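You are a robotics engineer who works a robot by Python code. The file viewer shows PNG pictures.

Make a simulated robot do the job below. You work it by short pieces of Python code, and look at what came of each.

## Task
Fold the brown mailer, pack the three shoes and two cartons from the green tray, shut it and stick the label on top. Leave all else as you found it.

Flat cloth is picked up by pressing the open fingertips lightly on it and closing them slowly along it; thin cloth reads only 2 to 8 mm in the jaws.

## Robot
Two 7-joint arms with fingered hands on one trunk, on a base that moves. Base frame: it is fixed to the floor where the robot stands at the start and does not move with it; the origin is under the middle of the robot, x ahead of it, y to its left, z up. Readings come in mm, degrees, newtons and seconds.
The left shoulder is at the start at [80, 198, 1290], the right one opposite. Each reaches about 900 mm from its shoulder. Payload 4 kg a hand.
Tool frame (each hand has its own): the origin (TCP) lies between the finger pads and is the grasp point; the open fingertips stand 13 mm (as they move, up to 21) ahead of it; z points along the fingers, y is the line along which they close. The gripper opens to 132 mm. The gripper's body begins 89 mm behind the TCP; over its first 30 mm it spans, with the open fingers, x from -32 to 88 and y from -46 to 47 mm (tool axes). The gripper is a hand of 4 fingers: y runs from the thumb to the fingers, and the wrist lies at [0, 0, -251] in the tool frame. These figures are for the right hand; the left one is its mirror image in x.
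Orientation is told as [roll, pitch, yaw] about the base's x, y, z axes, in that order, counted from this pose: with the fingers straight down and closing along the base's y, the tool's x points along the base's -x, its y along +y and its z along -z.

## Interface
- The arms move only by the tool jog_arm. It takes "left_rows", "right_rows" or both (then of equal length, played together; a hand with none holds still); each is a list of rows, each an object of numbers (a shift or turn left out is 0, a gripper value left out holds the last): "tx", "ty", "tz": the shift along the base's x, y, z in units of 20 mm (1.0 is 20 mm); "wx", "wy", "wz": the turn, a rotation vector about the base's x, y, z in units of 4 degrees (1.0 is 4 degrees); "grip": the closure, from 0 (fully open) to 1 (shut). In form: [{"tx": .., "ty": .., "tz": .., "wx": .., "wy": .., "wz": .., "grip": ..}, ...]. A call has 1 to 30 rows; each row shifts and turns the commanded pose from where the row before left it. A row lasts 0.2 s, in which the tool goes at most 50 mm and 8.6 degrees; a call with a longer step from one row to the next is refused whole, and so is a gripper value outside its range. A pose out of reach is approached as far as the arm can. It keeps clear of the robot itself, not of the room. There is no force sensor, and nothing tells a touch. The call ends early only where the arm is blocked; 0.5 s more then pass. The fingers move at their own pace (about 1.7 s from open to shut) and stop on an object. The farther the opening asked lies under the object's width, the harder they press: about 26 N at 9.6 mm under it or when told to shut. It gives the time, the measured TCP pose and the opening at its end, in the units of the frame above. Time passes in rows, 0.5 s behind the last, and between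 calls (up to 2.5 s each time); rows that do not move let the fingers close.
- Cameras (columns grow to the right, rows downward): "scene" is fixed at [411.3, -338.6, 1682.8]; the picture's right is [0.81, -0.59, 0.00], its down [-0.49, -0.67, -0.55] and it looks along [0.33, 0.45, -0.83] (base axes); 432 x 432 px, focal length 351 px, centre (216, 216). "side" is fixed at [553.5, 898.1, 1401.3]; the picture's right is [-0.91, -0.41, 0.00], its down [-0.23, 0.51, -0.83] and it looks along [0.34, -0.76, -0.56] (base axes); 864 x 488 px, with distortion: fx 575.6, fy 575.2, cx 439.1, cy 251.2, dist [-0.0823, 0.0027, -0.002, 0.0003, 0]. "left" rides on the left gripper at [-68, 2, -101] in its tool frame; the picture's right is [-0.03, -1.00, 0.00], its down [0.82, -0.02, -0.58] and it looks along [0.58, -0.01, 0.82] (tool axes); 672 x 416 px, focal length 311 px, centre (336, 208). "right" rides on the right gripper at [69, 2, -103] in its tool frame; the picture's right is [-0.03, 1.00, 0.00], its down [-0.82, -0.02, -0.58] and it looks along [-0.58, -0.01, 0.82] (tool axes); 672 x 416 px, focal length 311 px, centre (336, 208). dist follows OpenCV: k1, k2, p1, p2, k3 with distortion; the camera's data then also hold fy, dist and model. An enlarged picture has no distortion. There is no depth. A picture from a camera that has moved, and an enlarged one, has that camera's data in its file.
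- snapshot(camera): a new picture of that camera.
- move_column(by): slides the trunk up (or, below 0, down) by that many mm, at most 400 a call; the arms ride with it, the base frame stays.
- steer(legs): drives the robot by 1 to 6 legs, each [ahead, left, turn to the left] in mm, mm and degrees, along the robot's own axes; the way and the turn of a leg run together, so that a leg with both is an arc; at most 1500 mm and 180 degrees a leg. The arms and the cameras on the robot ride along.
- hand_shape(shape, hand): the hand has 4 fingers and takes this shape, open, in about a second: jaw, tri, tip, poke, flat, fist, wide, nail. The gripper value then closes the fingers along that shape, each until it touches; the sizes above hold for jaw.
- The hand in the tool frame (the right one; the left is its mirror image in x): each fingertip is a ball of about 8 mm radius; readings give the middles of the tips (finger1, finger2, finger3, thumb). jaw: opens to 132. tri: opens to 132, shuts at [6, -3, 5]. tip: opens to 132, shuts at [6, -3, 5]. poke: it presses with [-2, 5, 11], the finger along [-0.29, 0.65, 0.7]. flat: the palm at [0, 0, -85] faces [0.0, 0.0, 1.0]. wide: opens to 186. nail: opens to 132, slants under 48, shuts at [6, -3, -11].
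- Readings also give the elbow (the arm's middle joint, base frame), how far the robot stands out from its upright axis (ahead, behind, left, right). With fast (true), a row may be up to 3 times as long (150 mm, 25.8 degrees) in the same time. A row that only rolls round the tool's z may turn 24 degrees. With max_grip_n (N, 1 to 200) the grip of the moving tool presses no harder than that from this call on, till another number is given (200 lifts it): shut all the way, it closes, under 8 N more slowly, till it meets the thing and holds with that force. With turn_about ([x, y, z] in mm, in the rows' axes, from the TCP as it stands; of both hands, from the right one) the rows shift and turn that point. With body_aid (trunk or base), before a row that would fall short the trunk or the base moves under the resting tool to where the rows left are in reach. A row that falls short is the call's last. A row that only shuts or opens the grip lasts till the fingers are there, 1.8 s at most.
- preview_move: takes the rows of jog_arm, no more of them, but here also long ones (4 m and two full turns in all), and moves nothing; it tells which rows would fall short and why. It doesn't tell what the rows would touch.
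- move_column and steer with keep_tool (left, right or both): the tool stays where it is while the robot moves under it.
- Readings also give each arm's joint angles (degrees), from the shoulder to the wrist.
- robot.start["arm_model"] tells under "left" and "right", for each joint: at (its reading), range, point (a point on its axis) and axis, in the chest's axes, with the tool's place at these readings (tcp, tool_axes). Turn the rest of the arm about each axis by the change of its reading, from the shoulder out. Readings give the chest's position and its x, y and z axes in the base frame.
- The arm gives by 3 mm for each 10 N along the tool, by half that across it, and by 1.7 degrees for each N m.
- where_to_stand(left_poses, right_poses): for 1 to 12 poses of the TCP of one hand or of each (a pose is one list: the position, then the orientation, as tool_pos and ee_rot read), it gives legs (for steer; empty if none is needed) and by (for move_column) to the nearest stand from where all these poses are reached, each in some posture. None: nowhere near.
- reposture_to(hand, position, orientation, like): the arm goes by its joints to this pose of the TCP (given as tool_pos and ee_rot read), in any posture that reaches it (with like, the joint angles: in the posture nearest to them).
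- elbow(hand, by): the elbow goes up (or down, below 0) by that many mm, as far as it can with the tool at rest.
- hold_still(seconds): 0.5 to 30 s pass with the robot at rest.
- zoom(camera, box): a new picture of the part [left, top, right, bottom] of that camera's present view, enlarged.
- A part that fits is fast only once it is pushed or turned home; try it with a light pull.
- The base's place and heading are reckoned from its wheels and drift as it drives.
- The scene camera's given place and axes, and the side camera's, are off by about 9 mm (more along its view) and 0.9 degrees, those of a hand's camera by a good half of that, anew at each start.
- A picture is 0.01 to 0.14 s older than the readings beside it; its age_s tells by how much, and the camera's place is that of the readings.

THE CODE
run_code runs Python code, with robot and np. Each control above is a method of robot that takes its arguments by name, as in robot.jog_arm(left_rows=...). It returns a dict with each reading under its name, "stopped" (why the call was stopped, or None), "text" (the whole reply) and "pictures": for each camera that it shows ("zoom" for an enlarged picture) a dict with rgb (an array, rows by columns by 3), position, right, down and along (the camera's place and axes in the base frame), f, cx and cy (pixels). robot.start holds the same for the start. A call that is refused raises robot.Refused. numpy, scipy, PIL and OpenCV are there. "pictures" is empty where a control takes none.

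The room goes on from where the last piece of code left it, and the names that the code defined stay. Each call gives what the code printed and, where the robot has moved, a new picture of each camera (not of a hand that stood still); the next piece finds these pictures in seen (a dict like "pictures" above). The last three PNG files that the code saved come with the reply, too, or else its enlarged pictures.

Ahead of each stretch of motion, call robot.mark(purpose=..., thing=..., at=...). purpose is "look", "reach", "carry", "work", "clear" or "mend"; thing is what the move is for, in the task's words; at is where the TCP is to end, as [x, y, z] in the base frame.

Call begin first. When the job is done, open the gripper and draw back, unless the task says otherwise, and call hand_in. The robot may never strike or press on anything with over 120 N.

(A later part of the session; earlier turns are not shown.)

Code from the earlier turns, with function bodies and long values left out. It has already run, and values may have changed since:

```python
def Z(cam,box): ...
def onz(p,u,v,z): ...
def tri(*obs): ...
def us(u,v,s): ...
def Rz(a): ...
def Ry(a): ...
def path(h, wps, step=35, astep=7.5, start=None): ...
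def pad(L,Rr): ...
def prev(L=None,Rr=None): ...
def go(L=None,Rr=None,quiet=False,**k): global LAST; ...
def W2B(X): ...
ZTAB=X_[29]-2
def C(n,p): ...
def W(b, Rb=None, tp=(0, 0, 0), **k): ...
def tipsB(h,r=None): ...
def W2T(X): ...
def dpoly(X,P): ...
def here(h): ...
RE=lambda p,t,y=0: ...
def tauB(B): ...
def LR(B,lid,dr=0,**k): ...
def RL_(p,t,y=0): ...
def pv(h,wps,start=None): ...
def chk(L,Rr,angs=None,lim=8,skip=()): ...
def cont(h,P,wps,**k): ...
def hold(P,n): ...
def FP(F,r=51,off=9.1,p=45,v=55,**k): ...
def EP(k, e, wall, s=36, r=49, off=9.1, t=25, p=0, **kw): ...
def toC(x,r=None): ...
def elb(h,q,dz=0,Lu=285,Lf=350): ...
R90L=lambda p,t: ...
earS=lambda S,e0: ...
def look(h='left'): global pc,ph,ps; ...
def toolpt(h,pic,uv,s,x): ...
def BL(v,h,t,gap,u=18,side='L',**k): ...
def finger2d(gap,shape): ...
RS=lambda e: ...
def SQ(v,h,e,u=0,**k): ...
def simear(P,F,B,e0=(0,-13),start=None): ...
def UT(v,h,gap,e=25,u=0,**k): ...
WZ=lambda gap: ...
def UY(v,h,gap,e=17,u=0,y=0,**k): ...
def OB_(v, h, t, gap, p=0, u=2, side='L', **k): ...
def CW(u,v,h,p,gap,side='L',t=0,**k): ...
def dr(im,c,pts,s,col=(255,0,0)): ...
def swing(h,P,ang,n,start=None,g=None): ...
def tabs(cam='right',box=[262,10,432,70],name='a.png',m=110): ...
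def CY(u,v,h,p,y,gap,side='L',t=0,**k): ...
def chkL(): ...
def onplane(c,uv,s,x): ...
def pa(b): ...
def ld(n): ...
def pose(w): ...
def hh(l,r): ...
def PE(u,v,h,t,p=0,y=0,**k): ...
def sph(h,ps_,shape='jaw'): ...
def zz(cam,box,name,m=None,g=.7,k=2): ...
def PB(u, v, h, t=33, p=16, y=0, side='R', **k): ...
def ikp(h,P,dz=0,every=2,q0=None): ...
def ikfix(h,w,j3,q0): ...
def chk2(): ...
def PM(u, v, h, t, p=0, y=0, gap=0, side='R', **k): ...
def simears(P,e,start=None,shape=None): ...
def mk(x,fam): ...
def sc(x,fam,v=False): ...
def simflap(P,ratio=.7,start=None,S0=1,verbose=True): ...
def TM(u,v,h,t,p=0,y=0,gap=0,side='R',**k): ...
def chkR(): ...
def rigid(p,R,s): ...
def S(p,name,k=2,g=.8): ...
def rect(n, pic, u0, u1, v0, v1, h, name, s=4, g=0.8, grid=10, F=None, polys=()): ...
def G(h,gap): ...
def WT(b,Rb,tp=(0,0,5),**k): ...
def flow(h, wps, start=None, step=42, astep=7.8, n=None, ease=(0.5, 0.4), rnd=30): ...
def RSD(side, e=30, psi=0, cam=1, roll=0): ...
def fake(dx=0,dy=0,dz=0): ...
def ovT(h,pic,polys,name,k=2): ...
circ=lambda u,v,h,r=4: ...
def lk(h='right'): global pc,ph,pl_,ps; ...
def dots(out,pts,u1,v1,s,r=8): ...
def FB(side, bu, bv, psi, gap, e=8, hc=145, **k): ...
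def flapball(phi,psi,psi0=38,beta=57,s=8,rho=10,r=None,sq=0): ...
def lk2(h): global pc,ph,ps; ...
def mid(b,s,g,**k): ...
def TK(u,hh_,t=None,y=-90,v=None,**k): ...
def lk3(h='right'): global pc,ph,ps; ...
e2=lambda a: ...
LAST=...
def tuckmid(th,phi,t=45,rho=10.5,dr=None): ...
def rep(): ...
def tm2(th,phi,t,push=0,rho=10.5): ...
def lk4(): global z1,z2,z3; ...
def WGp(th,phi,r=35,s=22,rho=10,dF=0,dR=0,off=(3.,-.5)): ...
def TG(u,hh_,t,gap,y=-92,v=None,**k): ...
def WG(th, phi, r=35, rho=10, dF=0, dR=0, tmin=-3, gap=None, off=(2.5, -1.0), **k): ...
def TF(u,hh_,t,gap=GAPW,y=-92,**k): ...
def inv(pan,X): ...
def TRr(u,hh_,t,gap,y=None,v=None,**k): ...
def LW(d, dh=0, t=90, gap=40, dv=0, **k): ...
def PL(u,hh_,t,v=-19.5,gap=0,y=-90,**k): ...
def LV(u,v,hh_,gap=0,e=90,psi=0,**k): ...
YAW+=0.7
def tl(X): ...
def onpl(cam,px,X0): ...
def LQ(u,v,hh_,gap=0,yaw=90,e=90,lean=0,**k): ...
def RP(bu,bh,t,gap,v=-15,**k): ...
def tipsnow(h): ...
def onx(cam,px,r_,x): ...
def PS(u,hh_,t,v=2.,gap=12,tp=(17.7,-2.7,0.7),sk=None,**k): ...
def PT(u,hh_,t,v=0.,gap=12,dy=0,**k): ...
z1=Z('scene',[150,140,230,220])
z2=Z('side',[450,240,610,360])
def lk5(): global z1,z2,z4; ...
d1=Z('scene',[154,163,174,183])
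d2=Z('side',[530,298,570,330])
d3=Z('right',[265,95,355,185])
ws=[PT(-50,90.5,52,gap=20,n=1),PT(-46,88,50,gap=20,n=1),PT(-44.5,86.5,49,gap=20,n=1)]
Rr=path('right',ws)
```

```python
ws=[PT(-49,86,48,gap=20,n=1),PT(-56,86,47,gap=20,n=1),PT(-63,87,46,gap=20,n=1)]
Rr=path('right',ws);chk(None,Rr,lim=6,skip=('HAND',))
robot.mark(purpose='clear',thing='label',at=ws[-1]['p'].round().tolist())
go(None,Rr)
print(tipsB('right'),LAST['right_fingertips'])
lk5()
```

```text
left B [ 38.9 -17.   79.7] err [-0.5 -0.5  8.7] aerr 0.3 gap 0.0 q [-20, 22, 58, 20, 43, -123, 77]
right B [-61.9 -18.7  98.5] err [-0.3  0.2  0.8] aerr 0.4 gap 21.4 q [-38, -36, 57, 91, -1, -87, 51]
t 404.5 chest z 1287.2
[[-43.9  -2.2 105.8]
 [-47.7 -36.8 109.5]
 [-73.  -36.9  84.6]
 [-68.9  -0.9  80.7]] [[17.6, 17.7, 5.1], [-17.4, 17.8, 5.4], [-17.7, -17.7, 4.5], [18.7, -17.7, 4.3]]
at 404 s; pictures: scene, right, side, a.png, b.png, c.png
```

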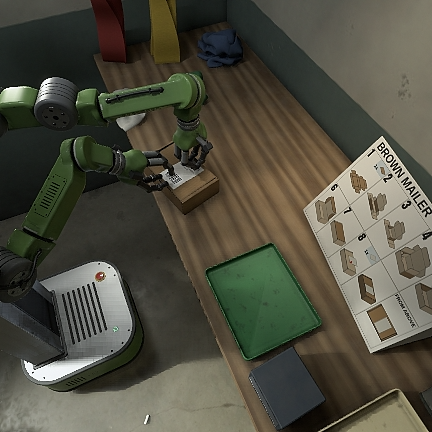

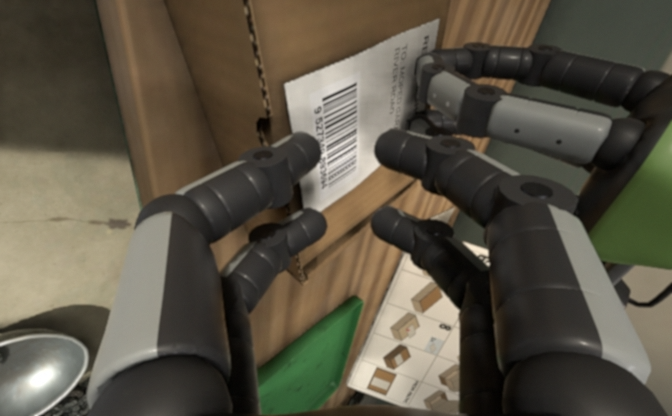

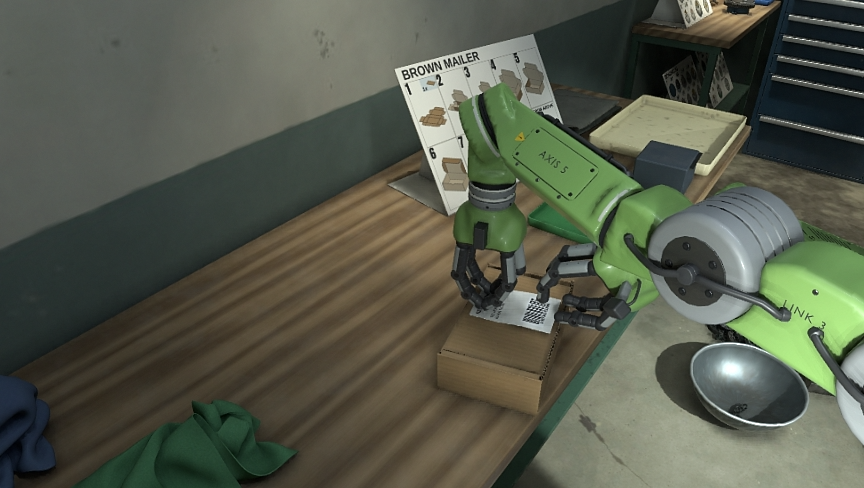

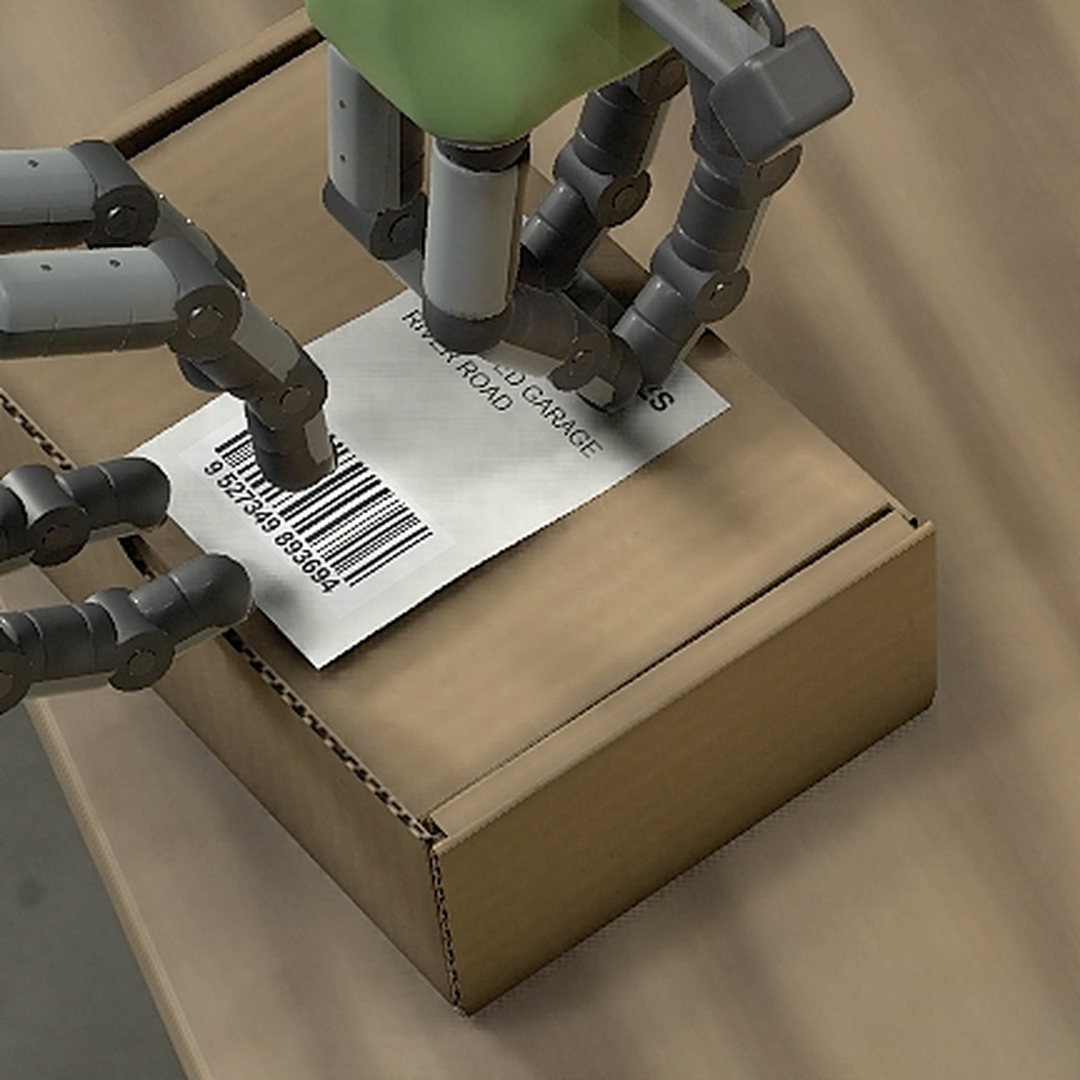

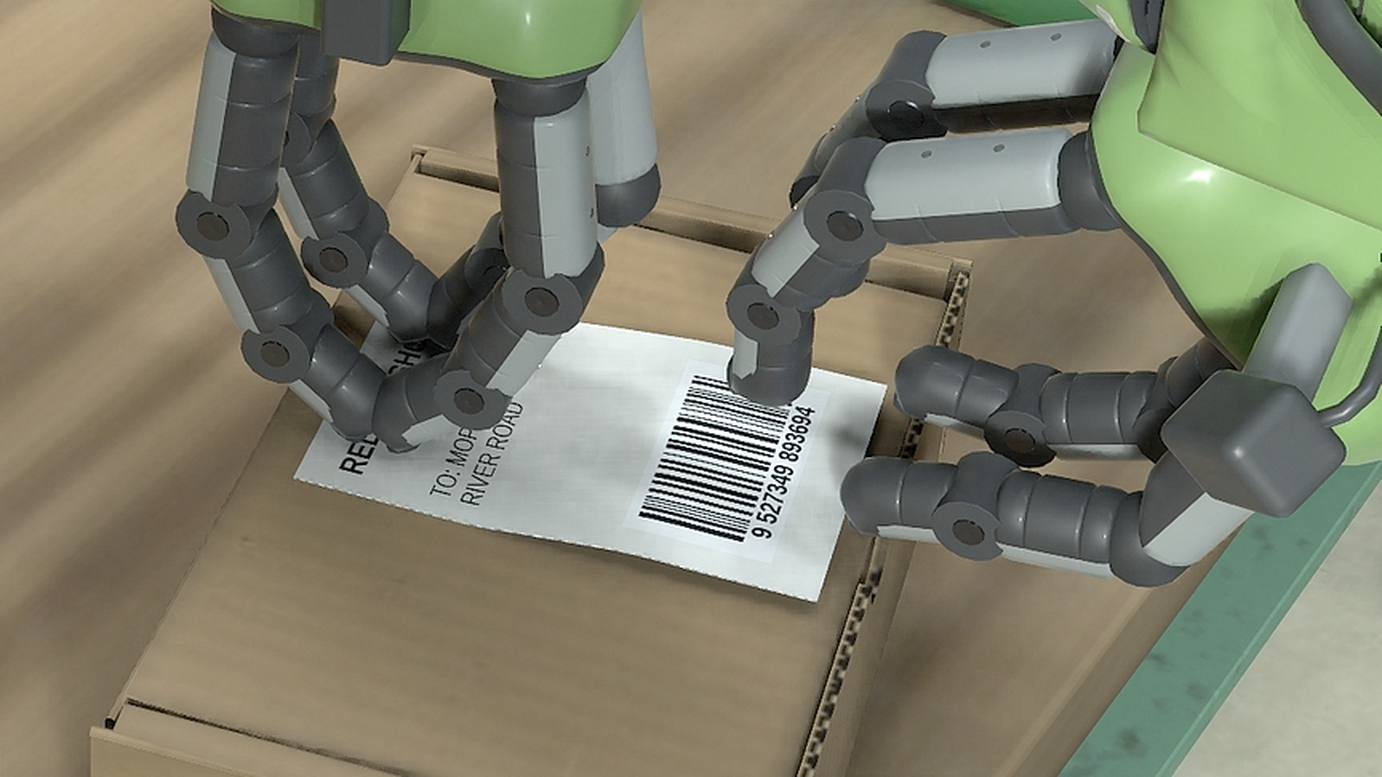

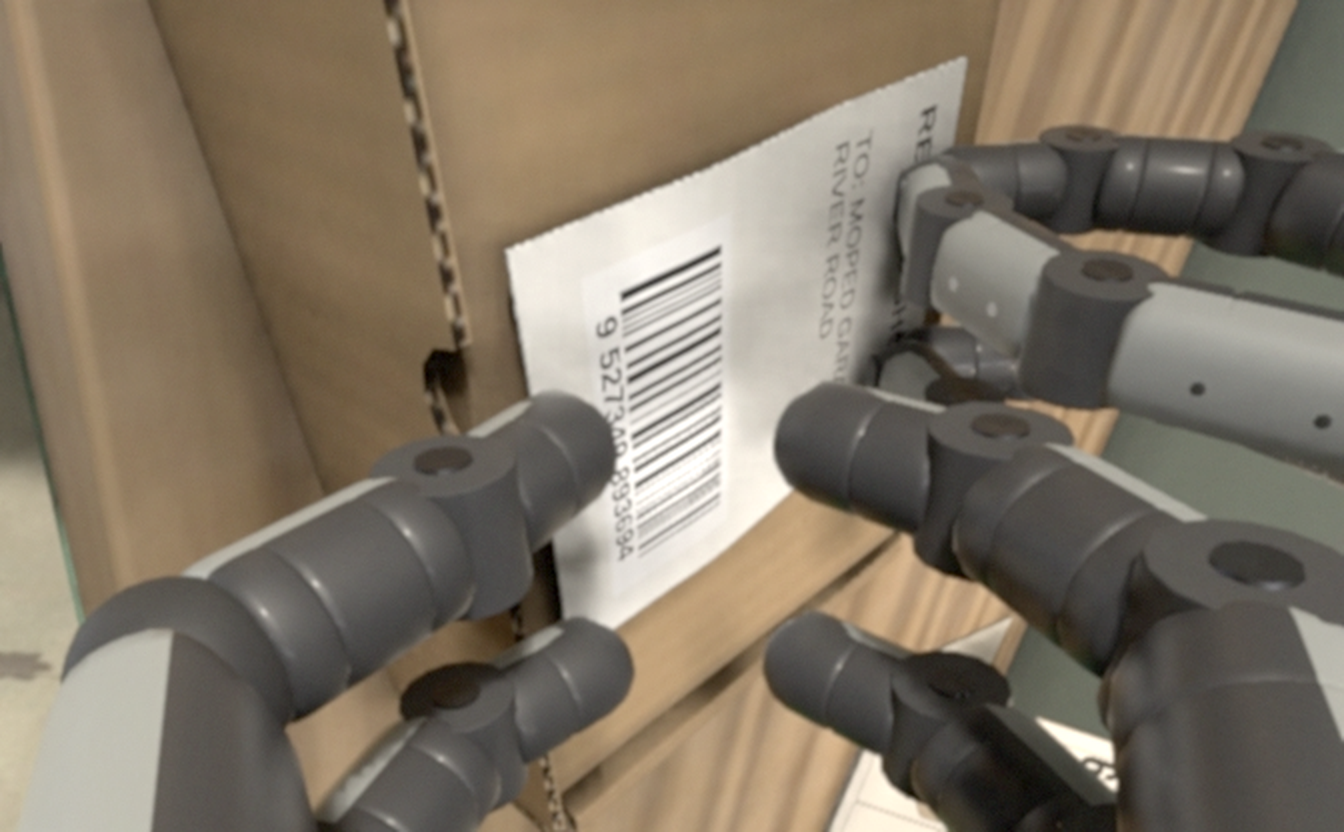

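```python
A_=C('scene',z1);B_=C('side',z2)
print('farR',W2B(onz(A_,*us(731,406,2.5),ZTAB+65.3)).round(1),'farL',W2B(onz(B_,*us(294,479,1.6),ZTAB+65.3)).round(1))
X,e=tri((A_,*us(319,669,2.5)),(B_,*us(886,384,1.6)));print('nearR',W2B(X).round(1),e,'nearL',W2B(onz(B_,*us(817,602,1.6),X[2])).round(1))
def LS(u,v,hh_,gap,**k): return W((u,v,hh_),Ry(-1.8*min(1,gap/40))@RSD('L',90,0),(0,0,5),g=G('left',gap),**k)
le=[LS(-2,-16.5,67,76),LS(-2,-34.5,67,76)];le=[(w['p'],w['R'],w['g']) for w in le]
for fin in[PL(-135,150,33,v=-25,gap=100,y=-95),PL(-150,150,28,v=-20,gap=100,y=-95),WT((100,-260,190),RE(0,32,-88),g=G('right',110)),WT((120,-290,170),RE(0,30,-90),g=G('right',110))]:
    far=W2T(fin['p'])[1]<-150
    wr=[PL(-80,135,38,v=-35,gap=40,y=-97,r=25)]+([WT((65,-150,175),RE(0,30,-86),g=G('right',70),r=50)] if far else [])+[fin]
    Rr=flow('right',wr,step=36);print(len(Rr),[x[1][:4] for x in ikp('right',Rr)]);print('  ',[hh(l,Rr[-1]) for l in le],min(hh(here('left'),r_)[0] for r_ in Rr));chk(None,Rr,lim=6,skip=('HAND',))
```

```text
farR [ 53.7 -54.3  65.3] farL [53.5 22.4 65.3]
nearR [-59.1 -55.3  65.6] [0.3207198422190885, 0.32071984221886357] nearL [-59.7  21.   65.6]
4 [[-38, -36, 57, 91], [-31, -41, 69, 95], [-34, -49, 74, 100]]
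   [(np.float64(25.3), 'palm', 'ball+c'), (np.float64(25.1), 'palm', 'ball+c')] 35.0
5 [[-38, -36, 57, 91], [-32, -40, 68, 94], [-33, -48, 76, 96], [-34, -50, 79, 96]]
   [(np.float64(37.1), 'palm', 'ball+c'), (np.float64(38.2), 'palm', 'ball+c')] 34.1
9 [[-38, -36, 57, 91], [-29, -39, 68, 93], [-16, -37, 76, 88], [-5, -33, 79, 82], [5, -28, 79, 79], [8, -27, 78, 78]]
   [(np.float64(119.5), 'wrist', 'cam'), (np.float64(104.0), 'wrist', 'cam')] 34.9
10 [[-38, -36, 57, 91], [-29, -39, 68, 93], [-16, -37, 76, 88], [-5, -32, 79, 81], [6, -25, 77, 76], [11, -20, 75, 71]]
   [(np.float64(131.0), 'cam', 'cam'), (np.float64(119.0), 'cam', 'cam')] 34.8
at 404 s; pictures: none, as the robot has not moved
```

```python
fin=WT((100,-260,190),RE(0,32,-88),g=G('right',120))
wr=[PL(-80,135,38,v=-35,gap=40,y=-97,r=25),WT((65,-150,175),RE(0,30,-86),g=G('right',70),r=50),fin]
Rr=flow('right',wr,step=36)
ws=[]
for s in np.linspace(0,1,10)[1:]:
    gp=76*s;half=max(5.8,gp/2+10.5*min(1,gp/14));ws.append(LS(45.3-half+ (0 if s<1 else 0),-16.5,66.3-.8*s,gp,n=1))
L=[here('left')]*5+path('left',ws)
print([hh(l,r)[0] for l,r in zip(*pad(L,Rr))]);r=prev(L,Rr)
if 'every row is in reach' in r['text']:
    robot.mark(purpose='work',thing='label',at=ws[-1]['p'].round().tolist())
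    go(L,Rr)
print(tipsB('left'),LAST['left_fingertips'])
z1=Z('scene',[150,140,230,220]);S(z1,'a.png',2.5,.7)
z2=Z('side',[450,240,610,360]);S(z2,'b.png',1.6,.7)
z3=robot.snapshot(camera='left')['pictures']['left'];S(z3,'c.png',2,.7)
```

```text
[np.float64(34.9), np.float64(39.2), np.float64(39.2), np.float64(46.2), np.float64(53.4), np.float64(72.5), np.float64(100.4), np.float64(121.1), np.float64(130.7), np.float64(127.7), np.float64(125.4), np.float64(123.2), np.float64(121.0), np.float64(118.9)]
every row is in reach
left fingertips at the last pose, as now bent (base frame): [[737.0, 269.0, 887.0], [737.0, 305.0, 888.0], [728.0, 305.0, 887.0], [728.0, 269.0, 888.0]]
right fingertips at the last pose, as now bent (base frame): [[700.0, 62.0, 1019.0], [694.0, 27.0, 1019.0], [664.0, 32.0, 1000.0], [670.0, 68.0, 1000.0]]
left B [ -4.3 -18.1  80.2] err [-0.8 -1.6  9.7] aerr 0.4 gap 67.6 q [-23, 7, 71, 25, 43, -126, 82]
right B [ -69.4 -251.5  194.9] err [0.1 2.7 0.6] aerr 0.2 gap 120.5 q [8, -28, 79, 78, 46, -121, 34]
t 408.5 chest z 1286.3
[[ 40.3 -36.3  76.1]
 [ 41.3  -0.7  76.2]
 [-37.3   0.6  75.3]
 [-46.2 -36.5  74.1]] [[-18.0, 44.5, 5.7], [17.6, 45.3, 5.5], [18.5, -33.3, 3.7], [-18.6, -42.0, 4.6]]
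at 409 s; pictures: scene, right, left, side, a.png, b.png, c.png
```

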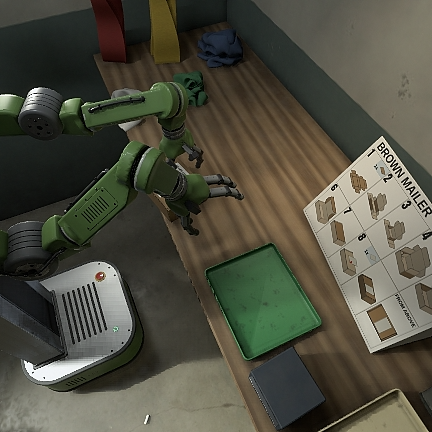

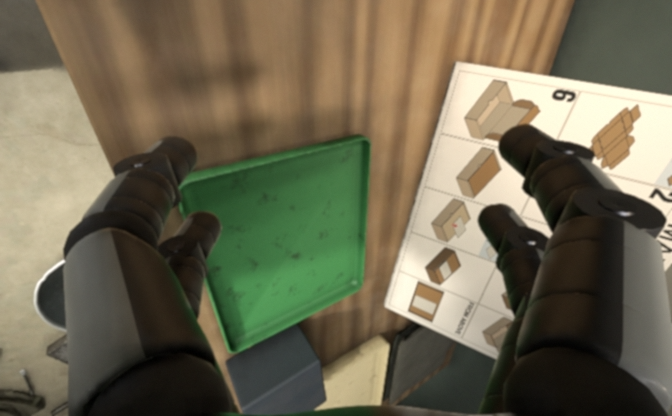

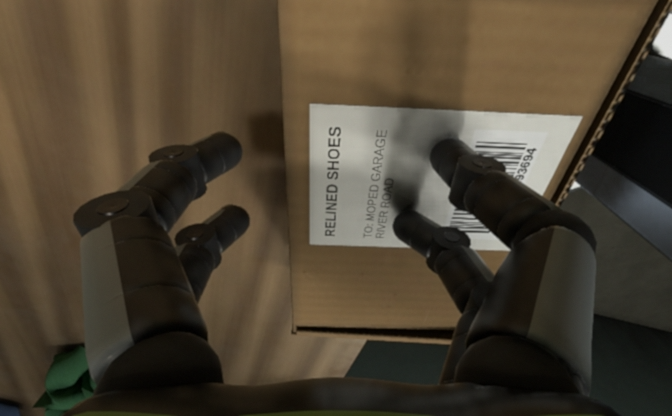

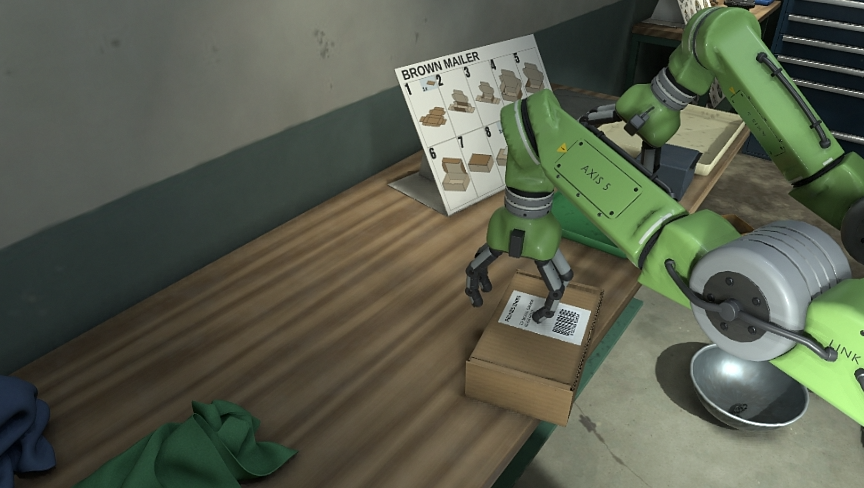

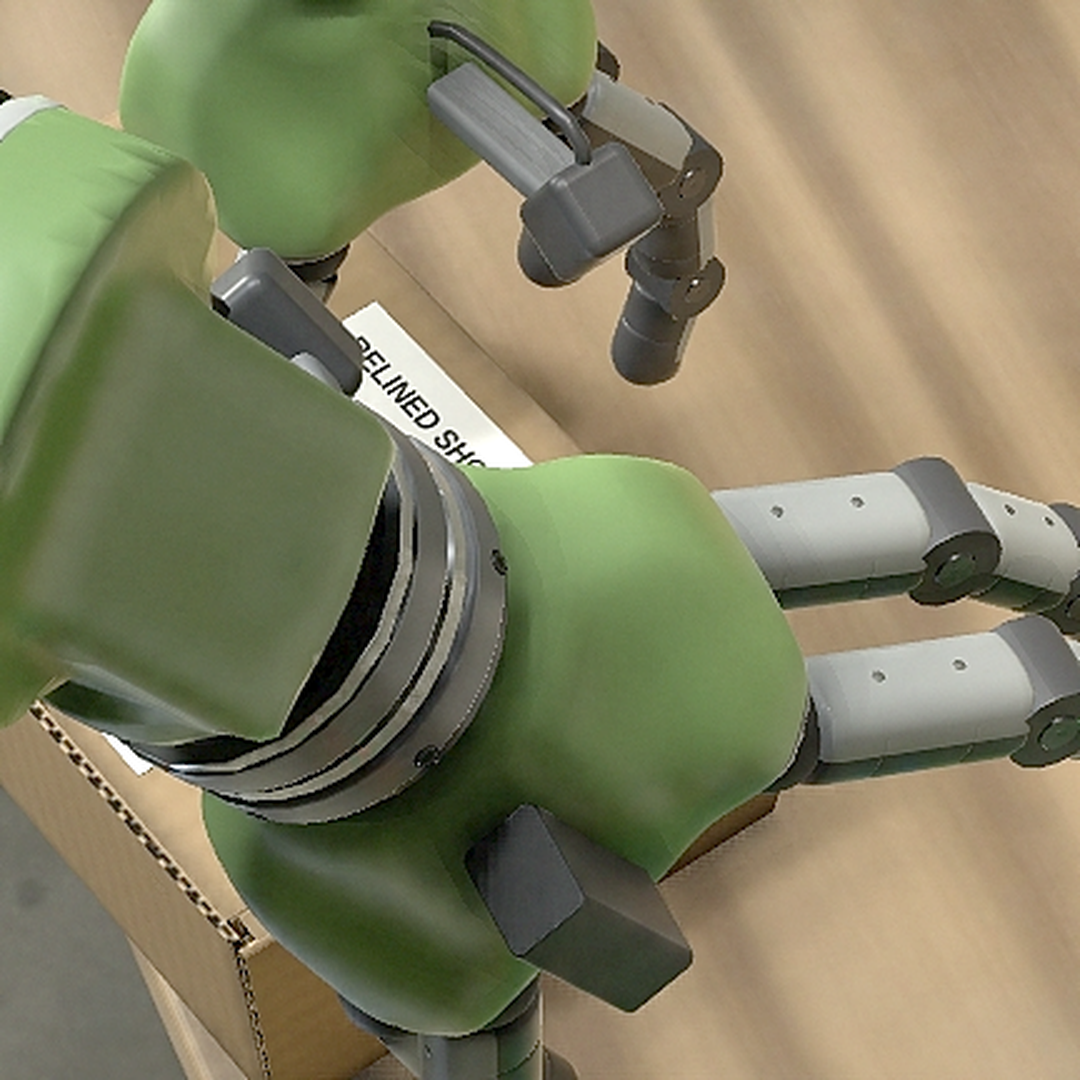

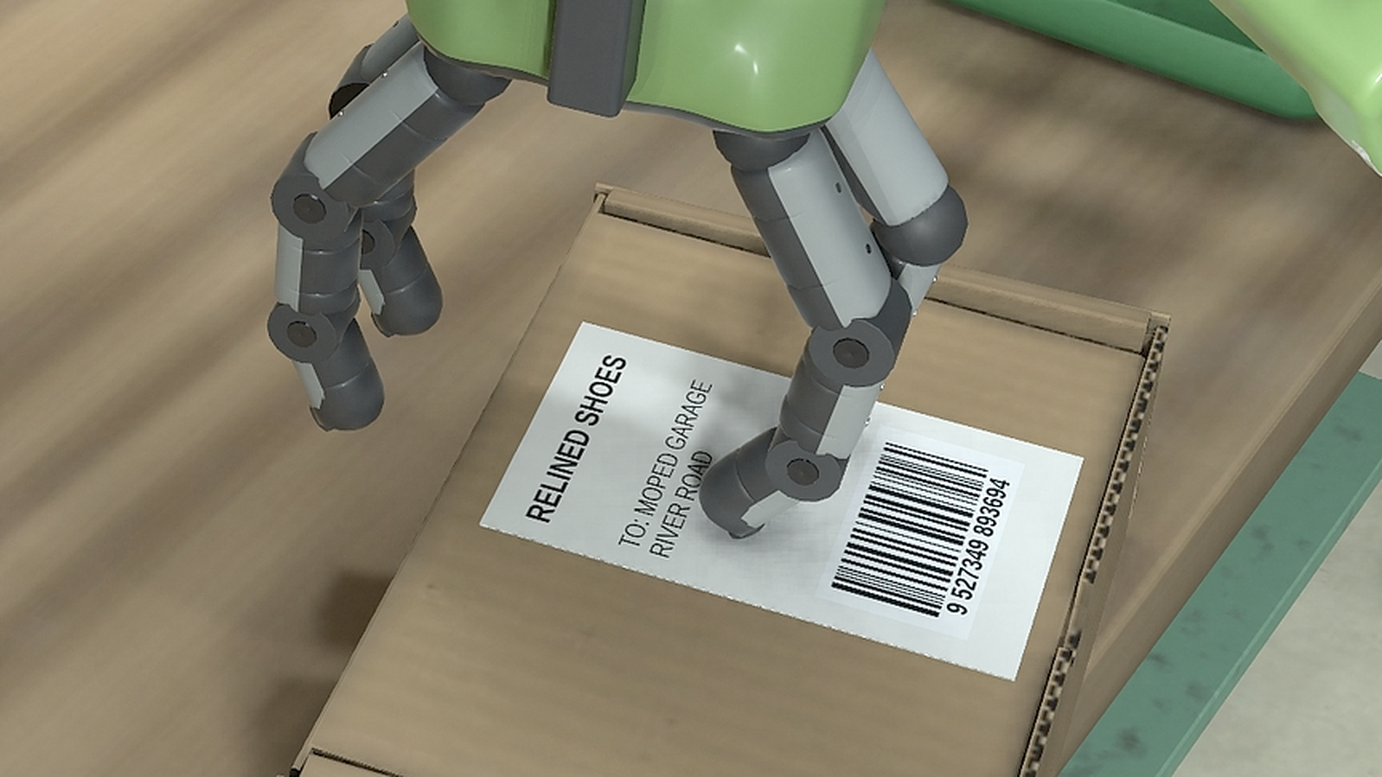

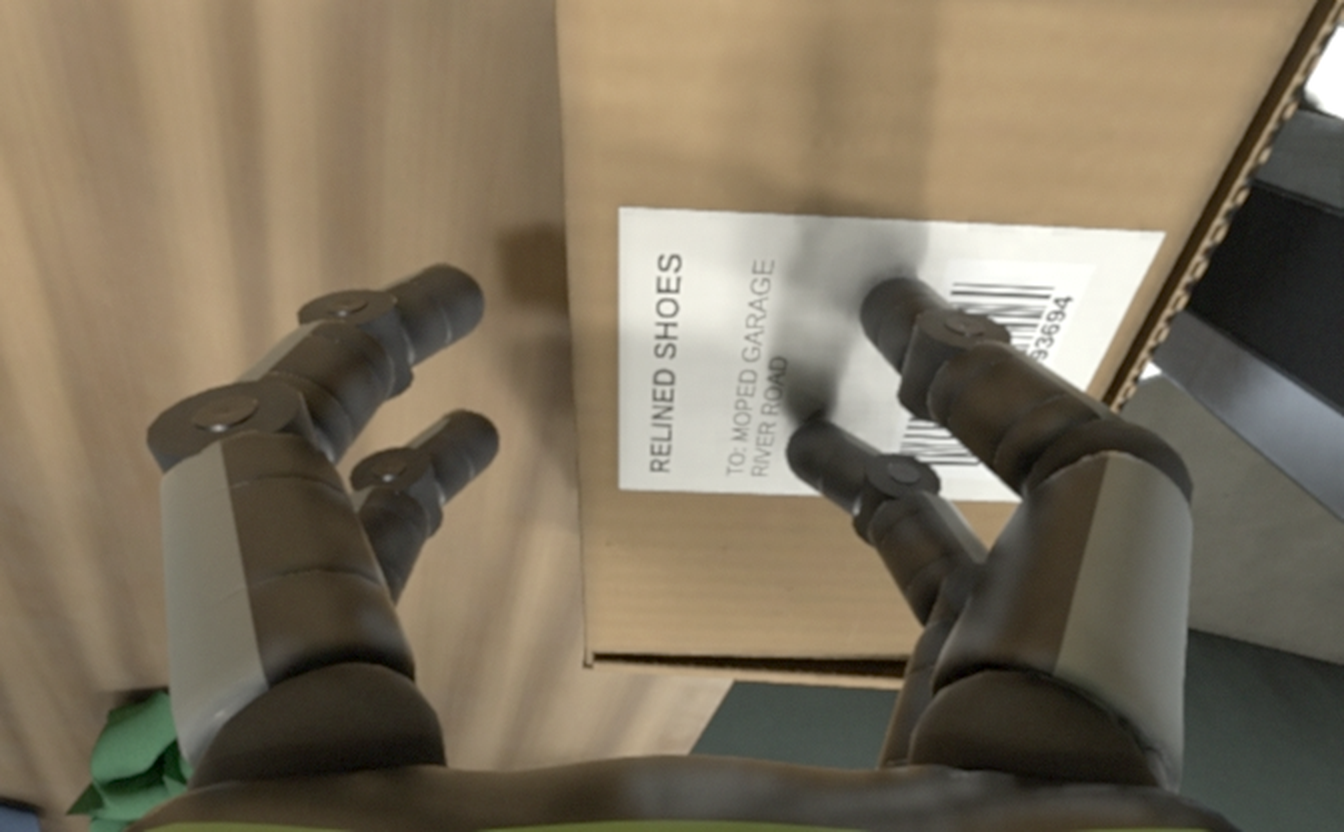

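```python
B_=C('side',z2)
cs={k:onz(B_,*us(*px,1.6),ZTAB+hh_) for k,px,hh_ in[('farL',(480,524),65),('farR',(584,322),65),('nearL',(1015,681),62),('nearR',(1083,458),62),('boxBR',(595,184),65.5),('boxFR',(1171,315),65.5)]}
for k,X in cs.items():print(k,'B',W2B(X).round(1),'T',W2T(X).round(1))
p0,R0_,g0=here('left')
du=Rz(YAW)@np.array([1,0,0.])
def dragpath(d,dv=0,n=8):
    s=(1-np.cos(np.linspace(0,np.pi,n+1)[1:]))/2
    return [(p0+(du*d+Rz(YAW)@np.array([0,dv,0.]))*x+[0,0,1.0*min(1,4*x)],R0_,g0) for x in s]
for d in(60,70,76):
    L=dragpath(d);print(d,ikp('left',L)[-1]);prev(L,None)
```

```text
farL B [12.1 21.8 65. ] T [103.1  27.8  65. ]
farR B [  9.8 -53.9  65. ] T [120.9 -45.8  65. ]
nearL B [-101.5   26.    62. ] T [-7.6  1.7 62. ]
nearR B [-103.3  -49.8   62. ] T [ 10.7 -71.8  62. ]
boxBR B [  21.3 -106.5   65.5] T [145.9 -93.5  65.5]
boxFR B [-114.3 -103.7   65.5] T [  14.5 -126.7   65.5]
60 (8, [-19, 25, 54, 20, 39, -119, 74])
every row is in reach
left fingertips at the last pose, as now bent (base frame): [[842.0, 274.0, 890.0], [842.0, 310.0, 890.0], [756.0, 306.0, 888.0], [745.0, 270.0, 887.0]]
70 (8, [-18, 28, 51, 19, 39, -118, 73])
every row is in reach
left fingertips at the last pose, as now bent (base frame): [[852.0, 274.0, 890.0], [852.0, 310.0, 890.0], [766.0, 307.0, 888.0], [755.0, 270.0, 887.0]]
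76 (8, [-18, 30, 49, 18, 38, -117, 72])
every row is in reach
left fingertips at the last pose, as now bent (base frame): [[858.0, 275.0, 890.0], [858.0, 311.0, 890.0], [771.0, 307.0, 888.0], [761.0, 271.0, 887.0]]
at 409 s; pictures: scene, side
```

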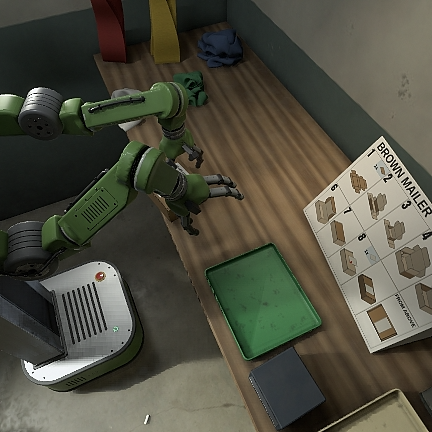

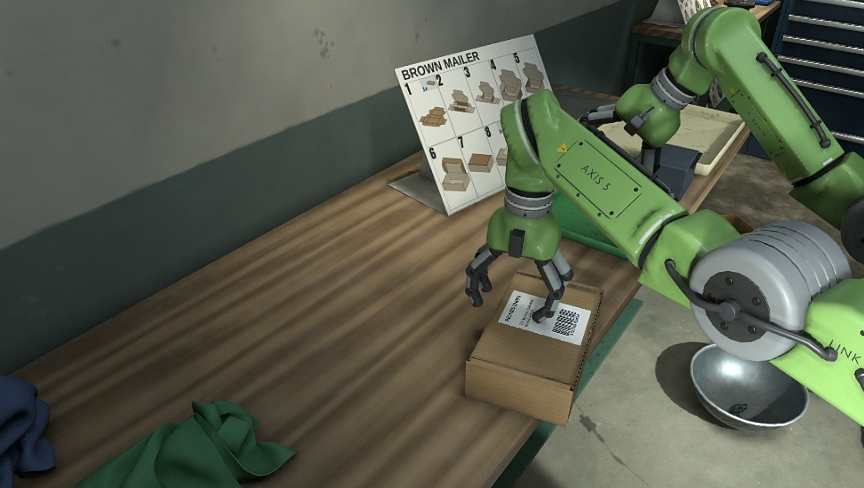

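```python
L=dragpath(76,n=9)
robot.mark(purpose='mend',thing='brown mailer',at=L[-1][0].round().tolist())
go(L,None)
print(tipsB('left'),LAST['left_fingertips'])
z2=Z('side',[415,240,595,425]);S(z2,'b.png',1.8,.7)
z3=robot.snapshot(camera='left')['pictures']['left'];S(z3,'c.png',2,.7)
```

```text
left B [ 69.9 -17.9  80.1] err [-2.6 -1.5  8.6] aerr 1.1 gap 73.3 q [-18, 31, 50, 16, 40, -119, 73]
right B [ -69.3 -251.9  194.4] err [0.3 2.3 0.1] aerr 0.2 gap 120.5 q [8, -28, 79, 78, 46, -121, 34]
t 410.9 chest z 1286.7
[[115.7 -35.1  75.4]
 [116.3   0.2  75.3]
 [ 25.3   0.3  73.8]
 [ 27.  -35.7  74.1]] [[-17.2, 45.7, 5.2], [18.1, 46.3, 5.4], [18.1, -44.7, 5.8], [-17.9, -43.0, 5.4]]
at 411 s; pictures: scene, left, side, b.png, c.png
```

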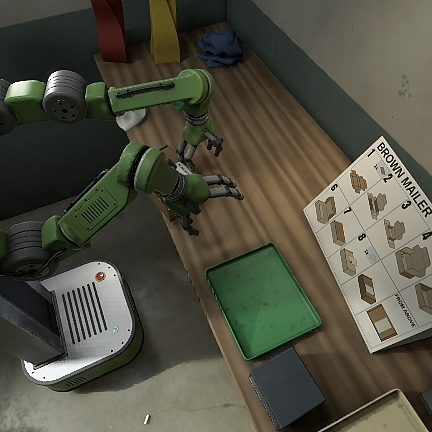

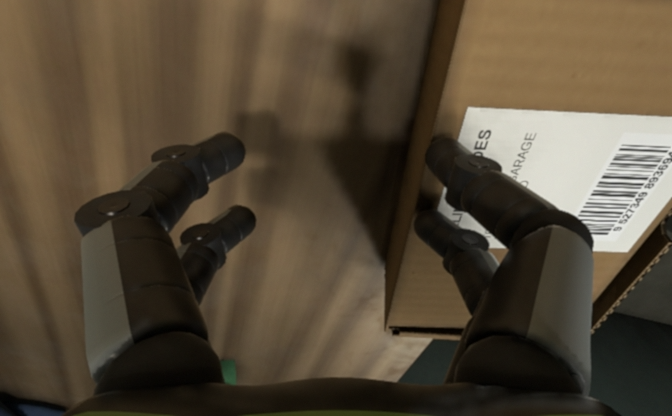

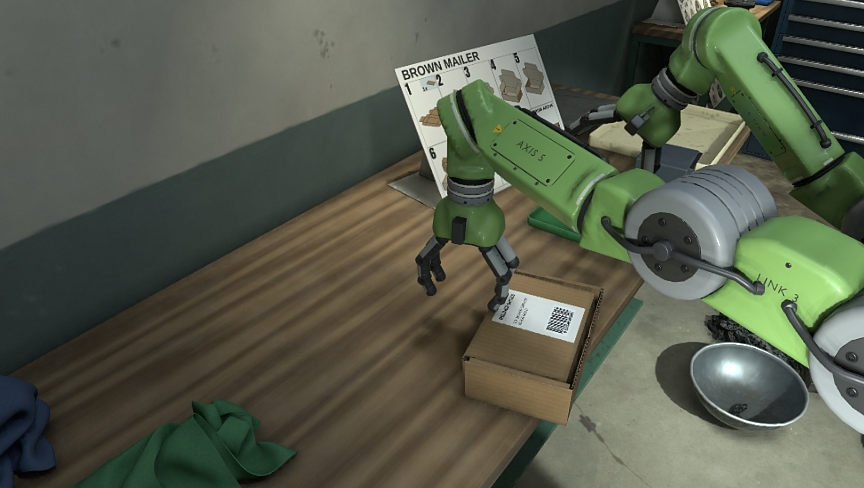

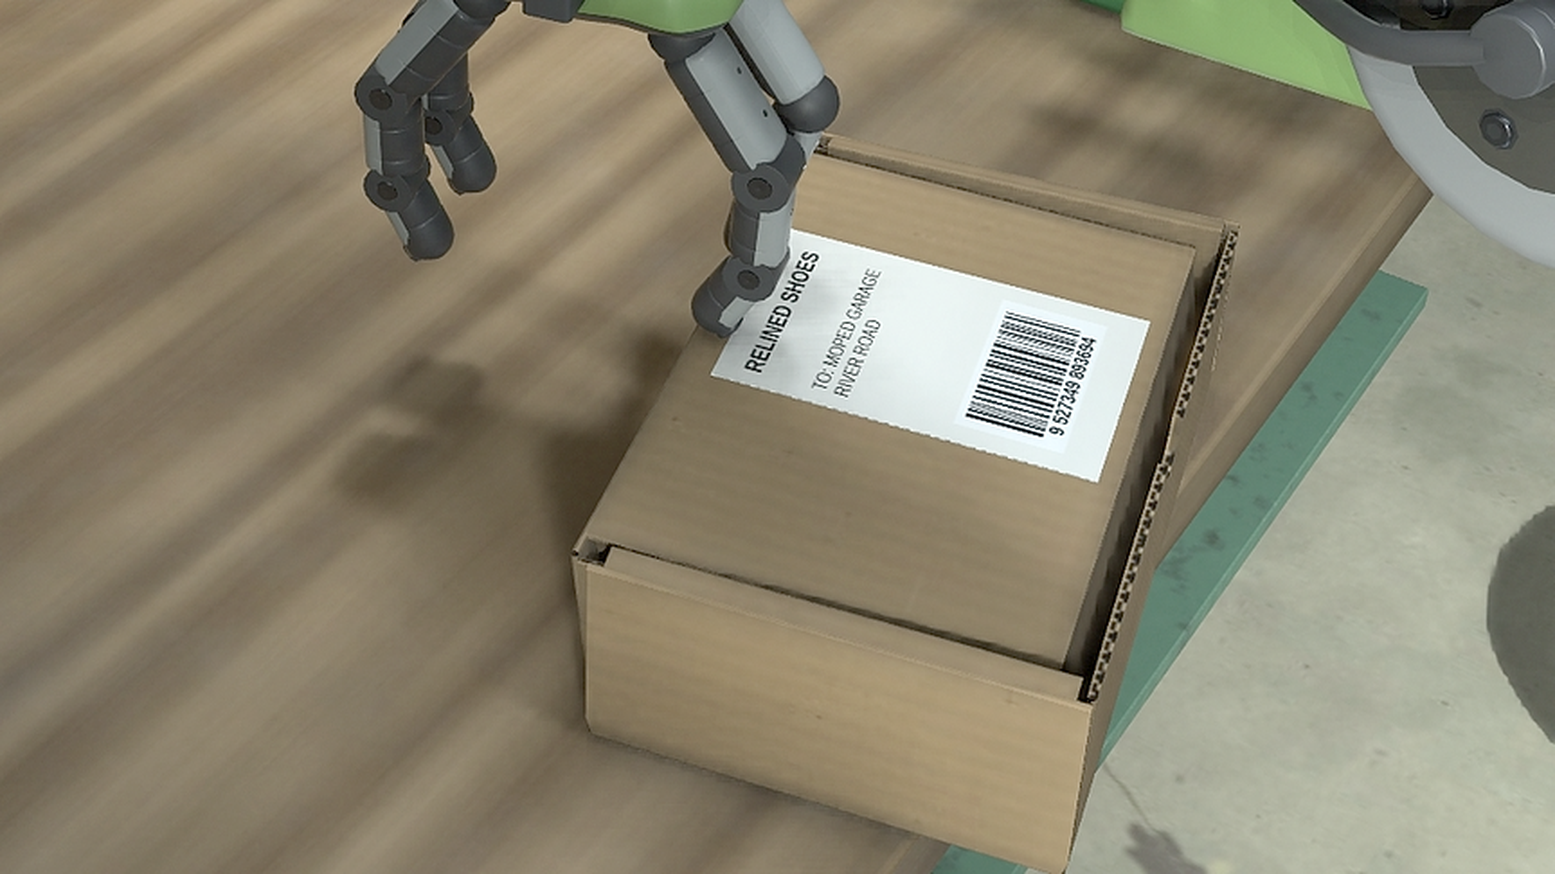

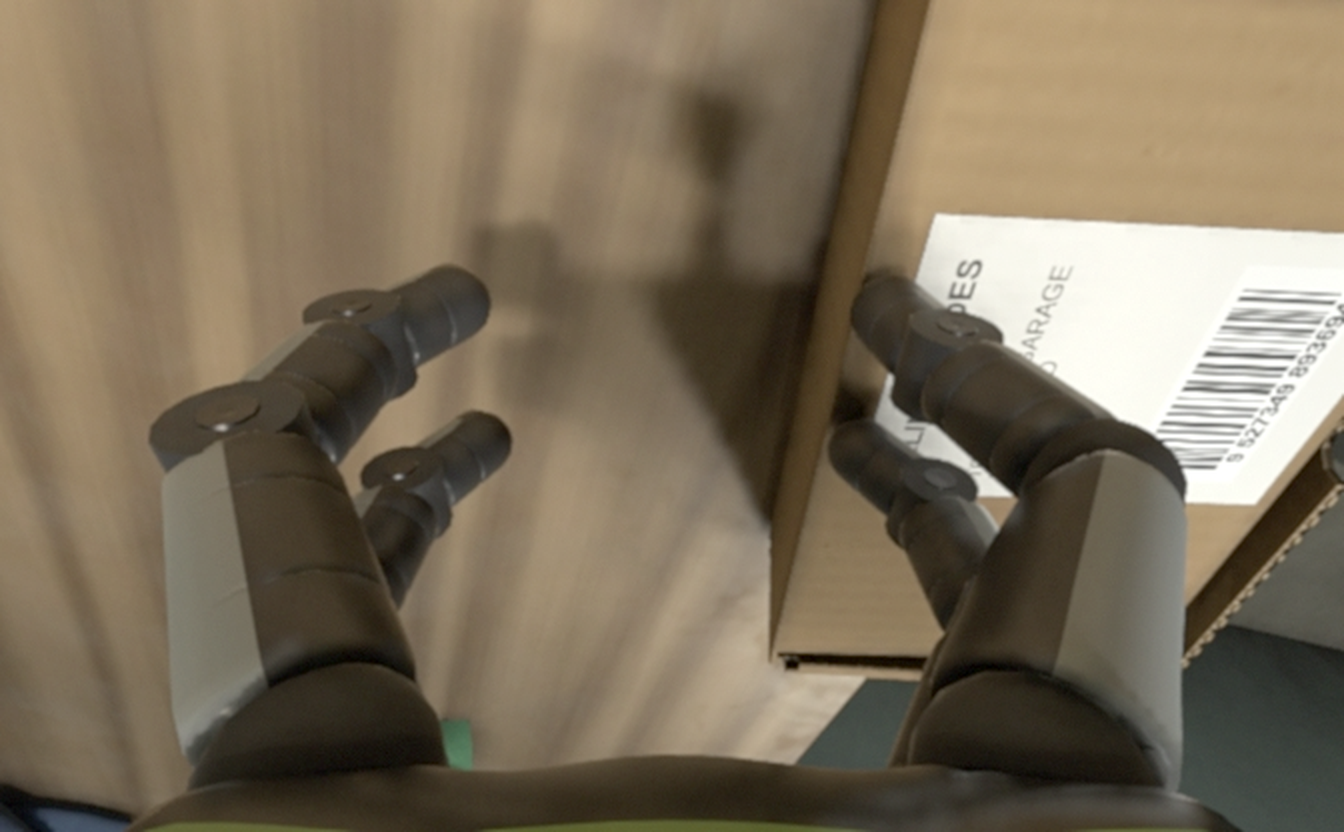

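```python
p0,R0_,g0=here('left')
def LG(u,v,hh_,gap,yaw=0,**k): return W((u,v,hh_),Rz(yaw)@RSD('L',90,0),(0,0,0),g=G('left',gap),**k)
L1=[(p0-du*4,R0_,g0),(p0-du*10+[0,0,1],R0_,g0),(p0-du*13+[0,0,7],R0_,g0)]
wl=[LG(45,-12,102,100,r=15),LG(-41,0,100,170,-1.3)]
L=L1+flow('left',wl,start=L1[-1],step=22,ease=(.6,.5));print(len(L),min(hh(l,here('right'))[0] for l in L),ikp('left',L)[-1])
robot.mark(purpose='mend',thing='brown mailer',at=wl[-1]['p'].round().tolist())
go(L,None)
print(tipsB('left'),LAST['left_fingertips'])
z2=Z('side',[430,250,620,435]);S(z2,'b.png',1.8,.7)
z3=robot.snapshot(camera='left')['pictures']['left'];S(z3,'c.png',2,.7)
```

```text
9 104.2 (9, [-23, -3, 84, 23, 48, -132, 85])
left B [-42.3   1.  102. ] err [-1.4  0.9  2. ] aerr 0.3 gap 127.3 q [-24, -4, 86, 24, 49, -133, 86]
right B [ -68.3 -252.1  193.9] err [ 1.3  2.2 -0.4] aerr 0.1 gap 120.5 q [8, -28, 80, 78, 47, -121, 35]
t 413.5 chest z 1284.4
[[  34.3  -19.5   98.1]
 [  34.1   16.5   98.4]
 [-118.    21.5   97.8]
 [-118.   -16.    97.1]] [[-18.5, 77.1, 3.9], [17.5, 76.0, 3.8], [18.5, -76.2, 4.1], [-19.0, -75.2, 4.7]]
at 414 s; pictures: scene, left, side, b.png, c.png
```

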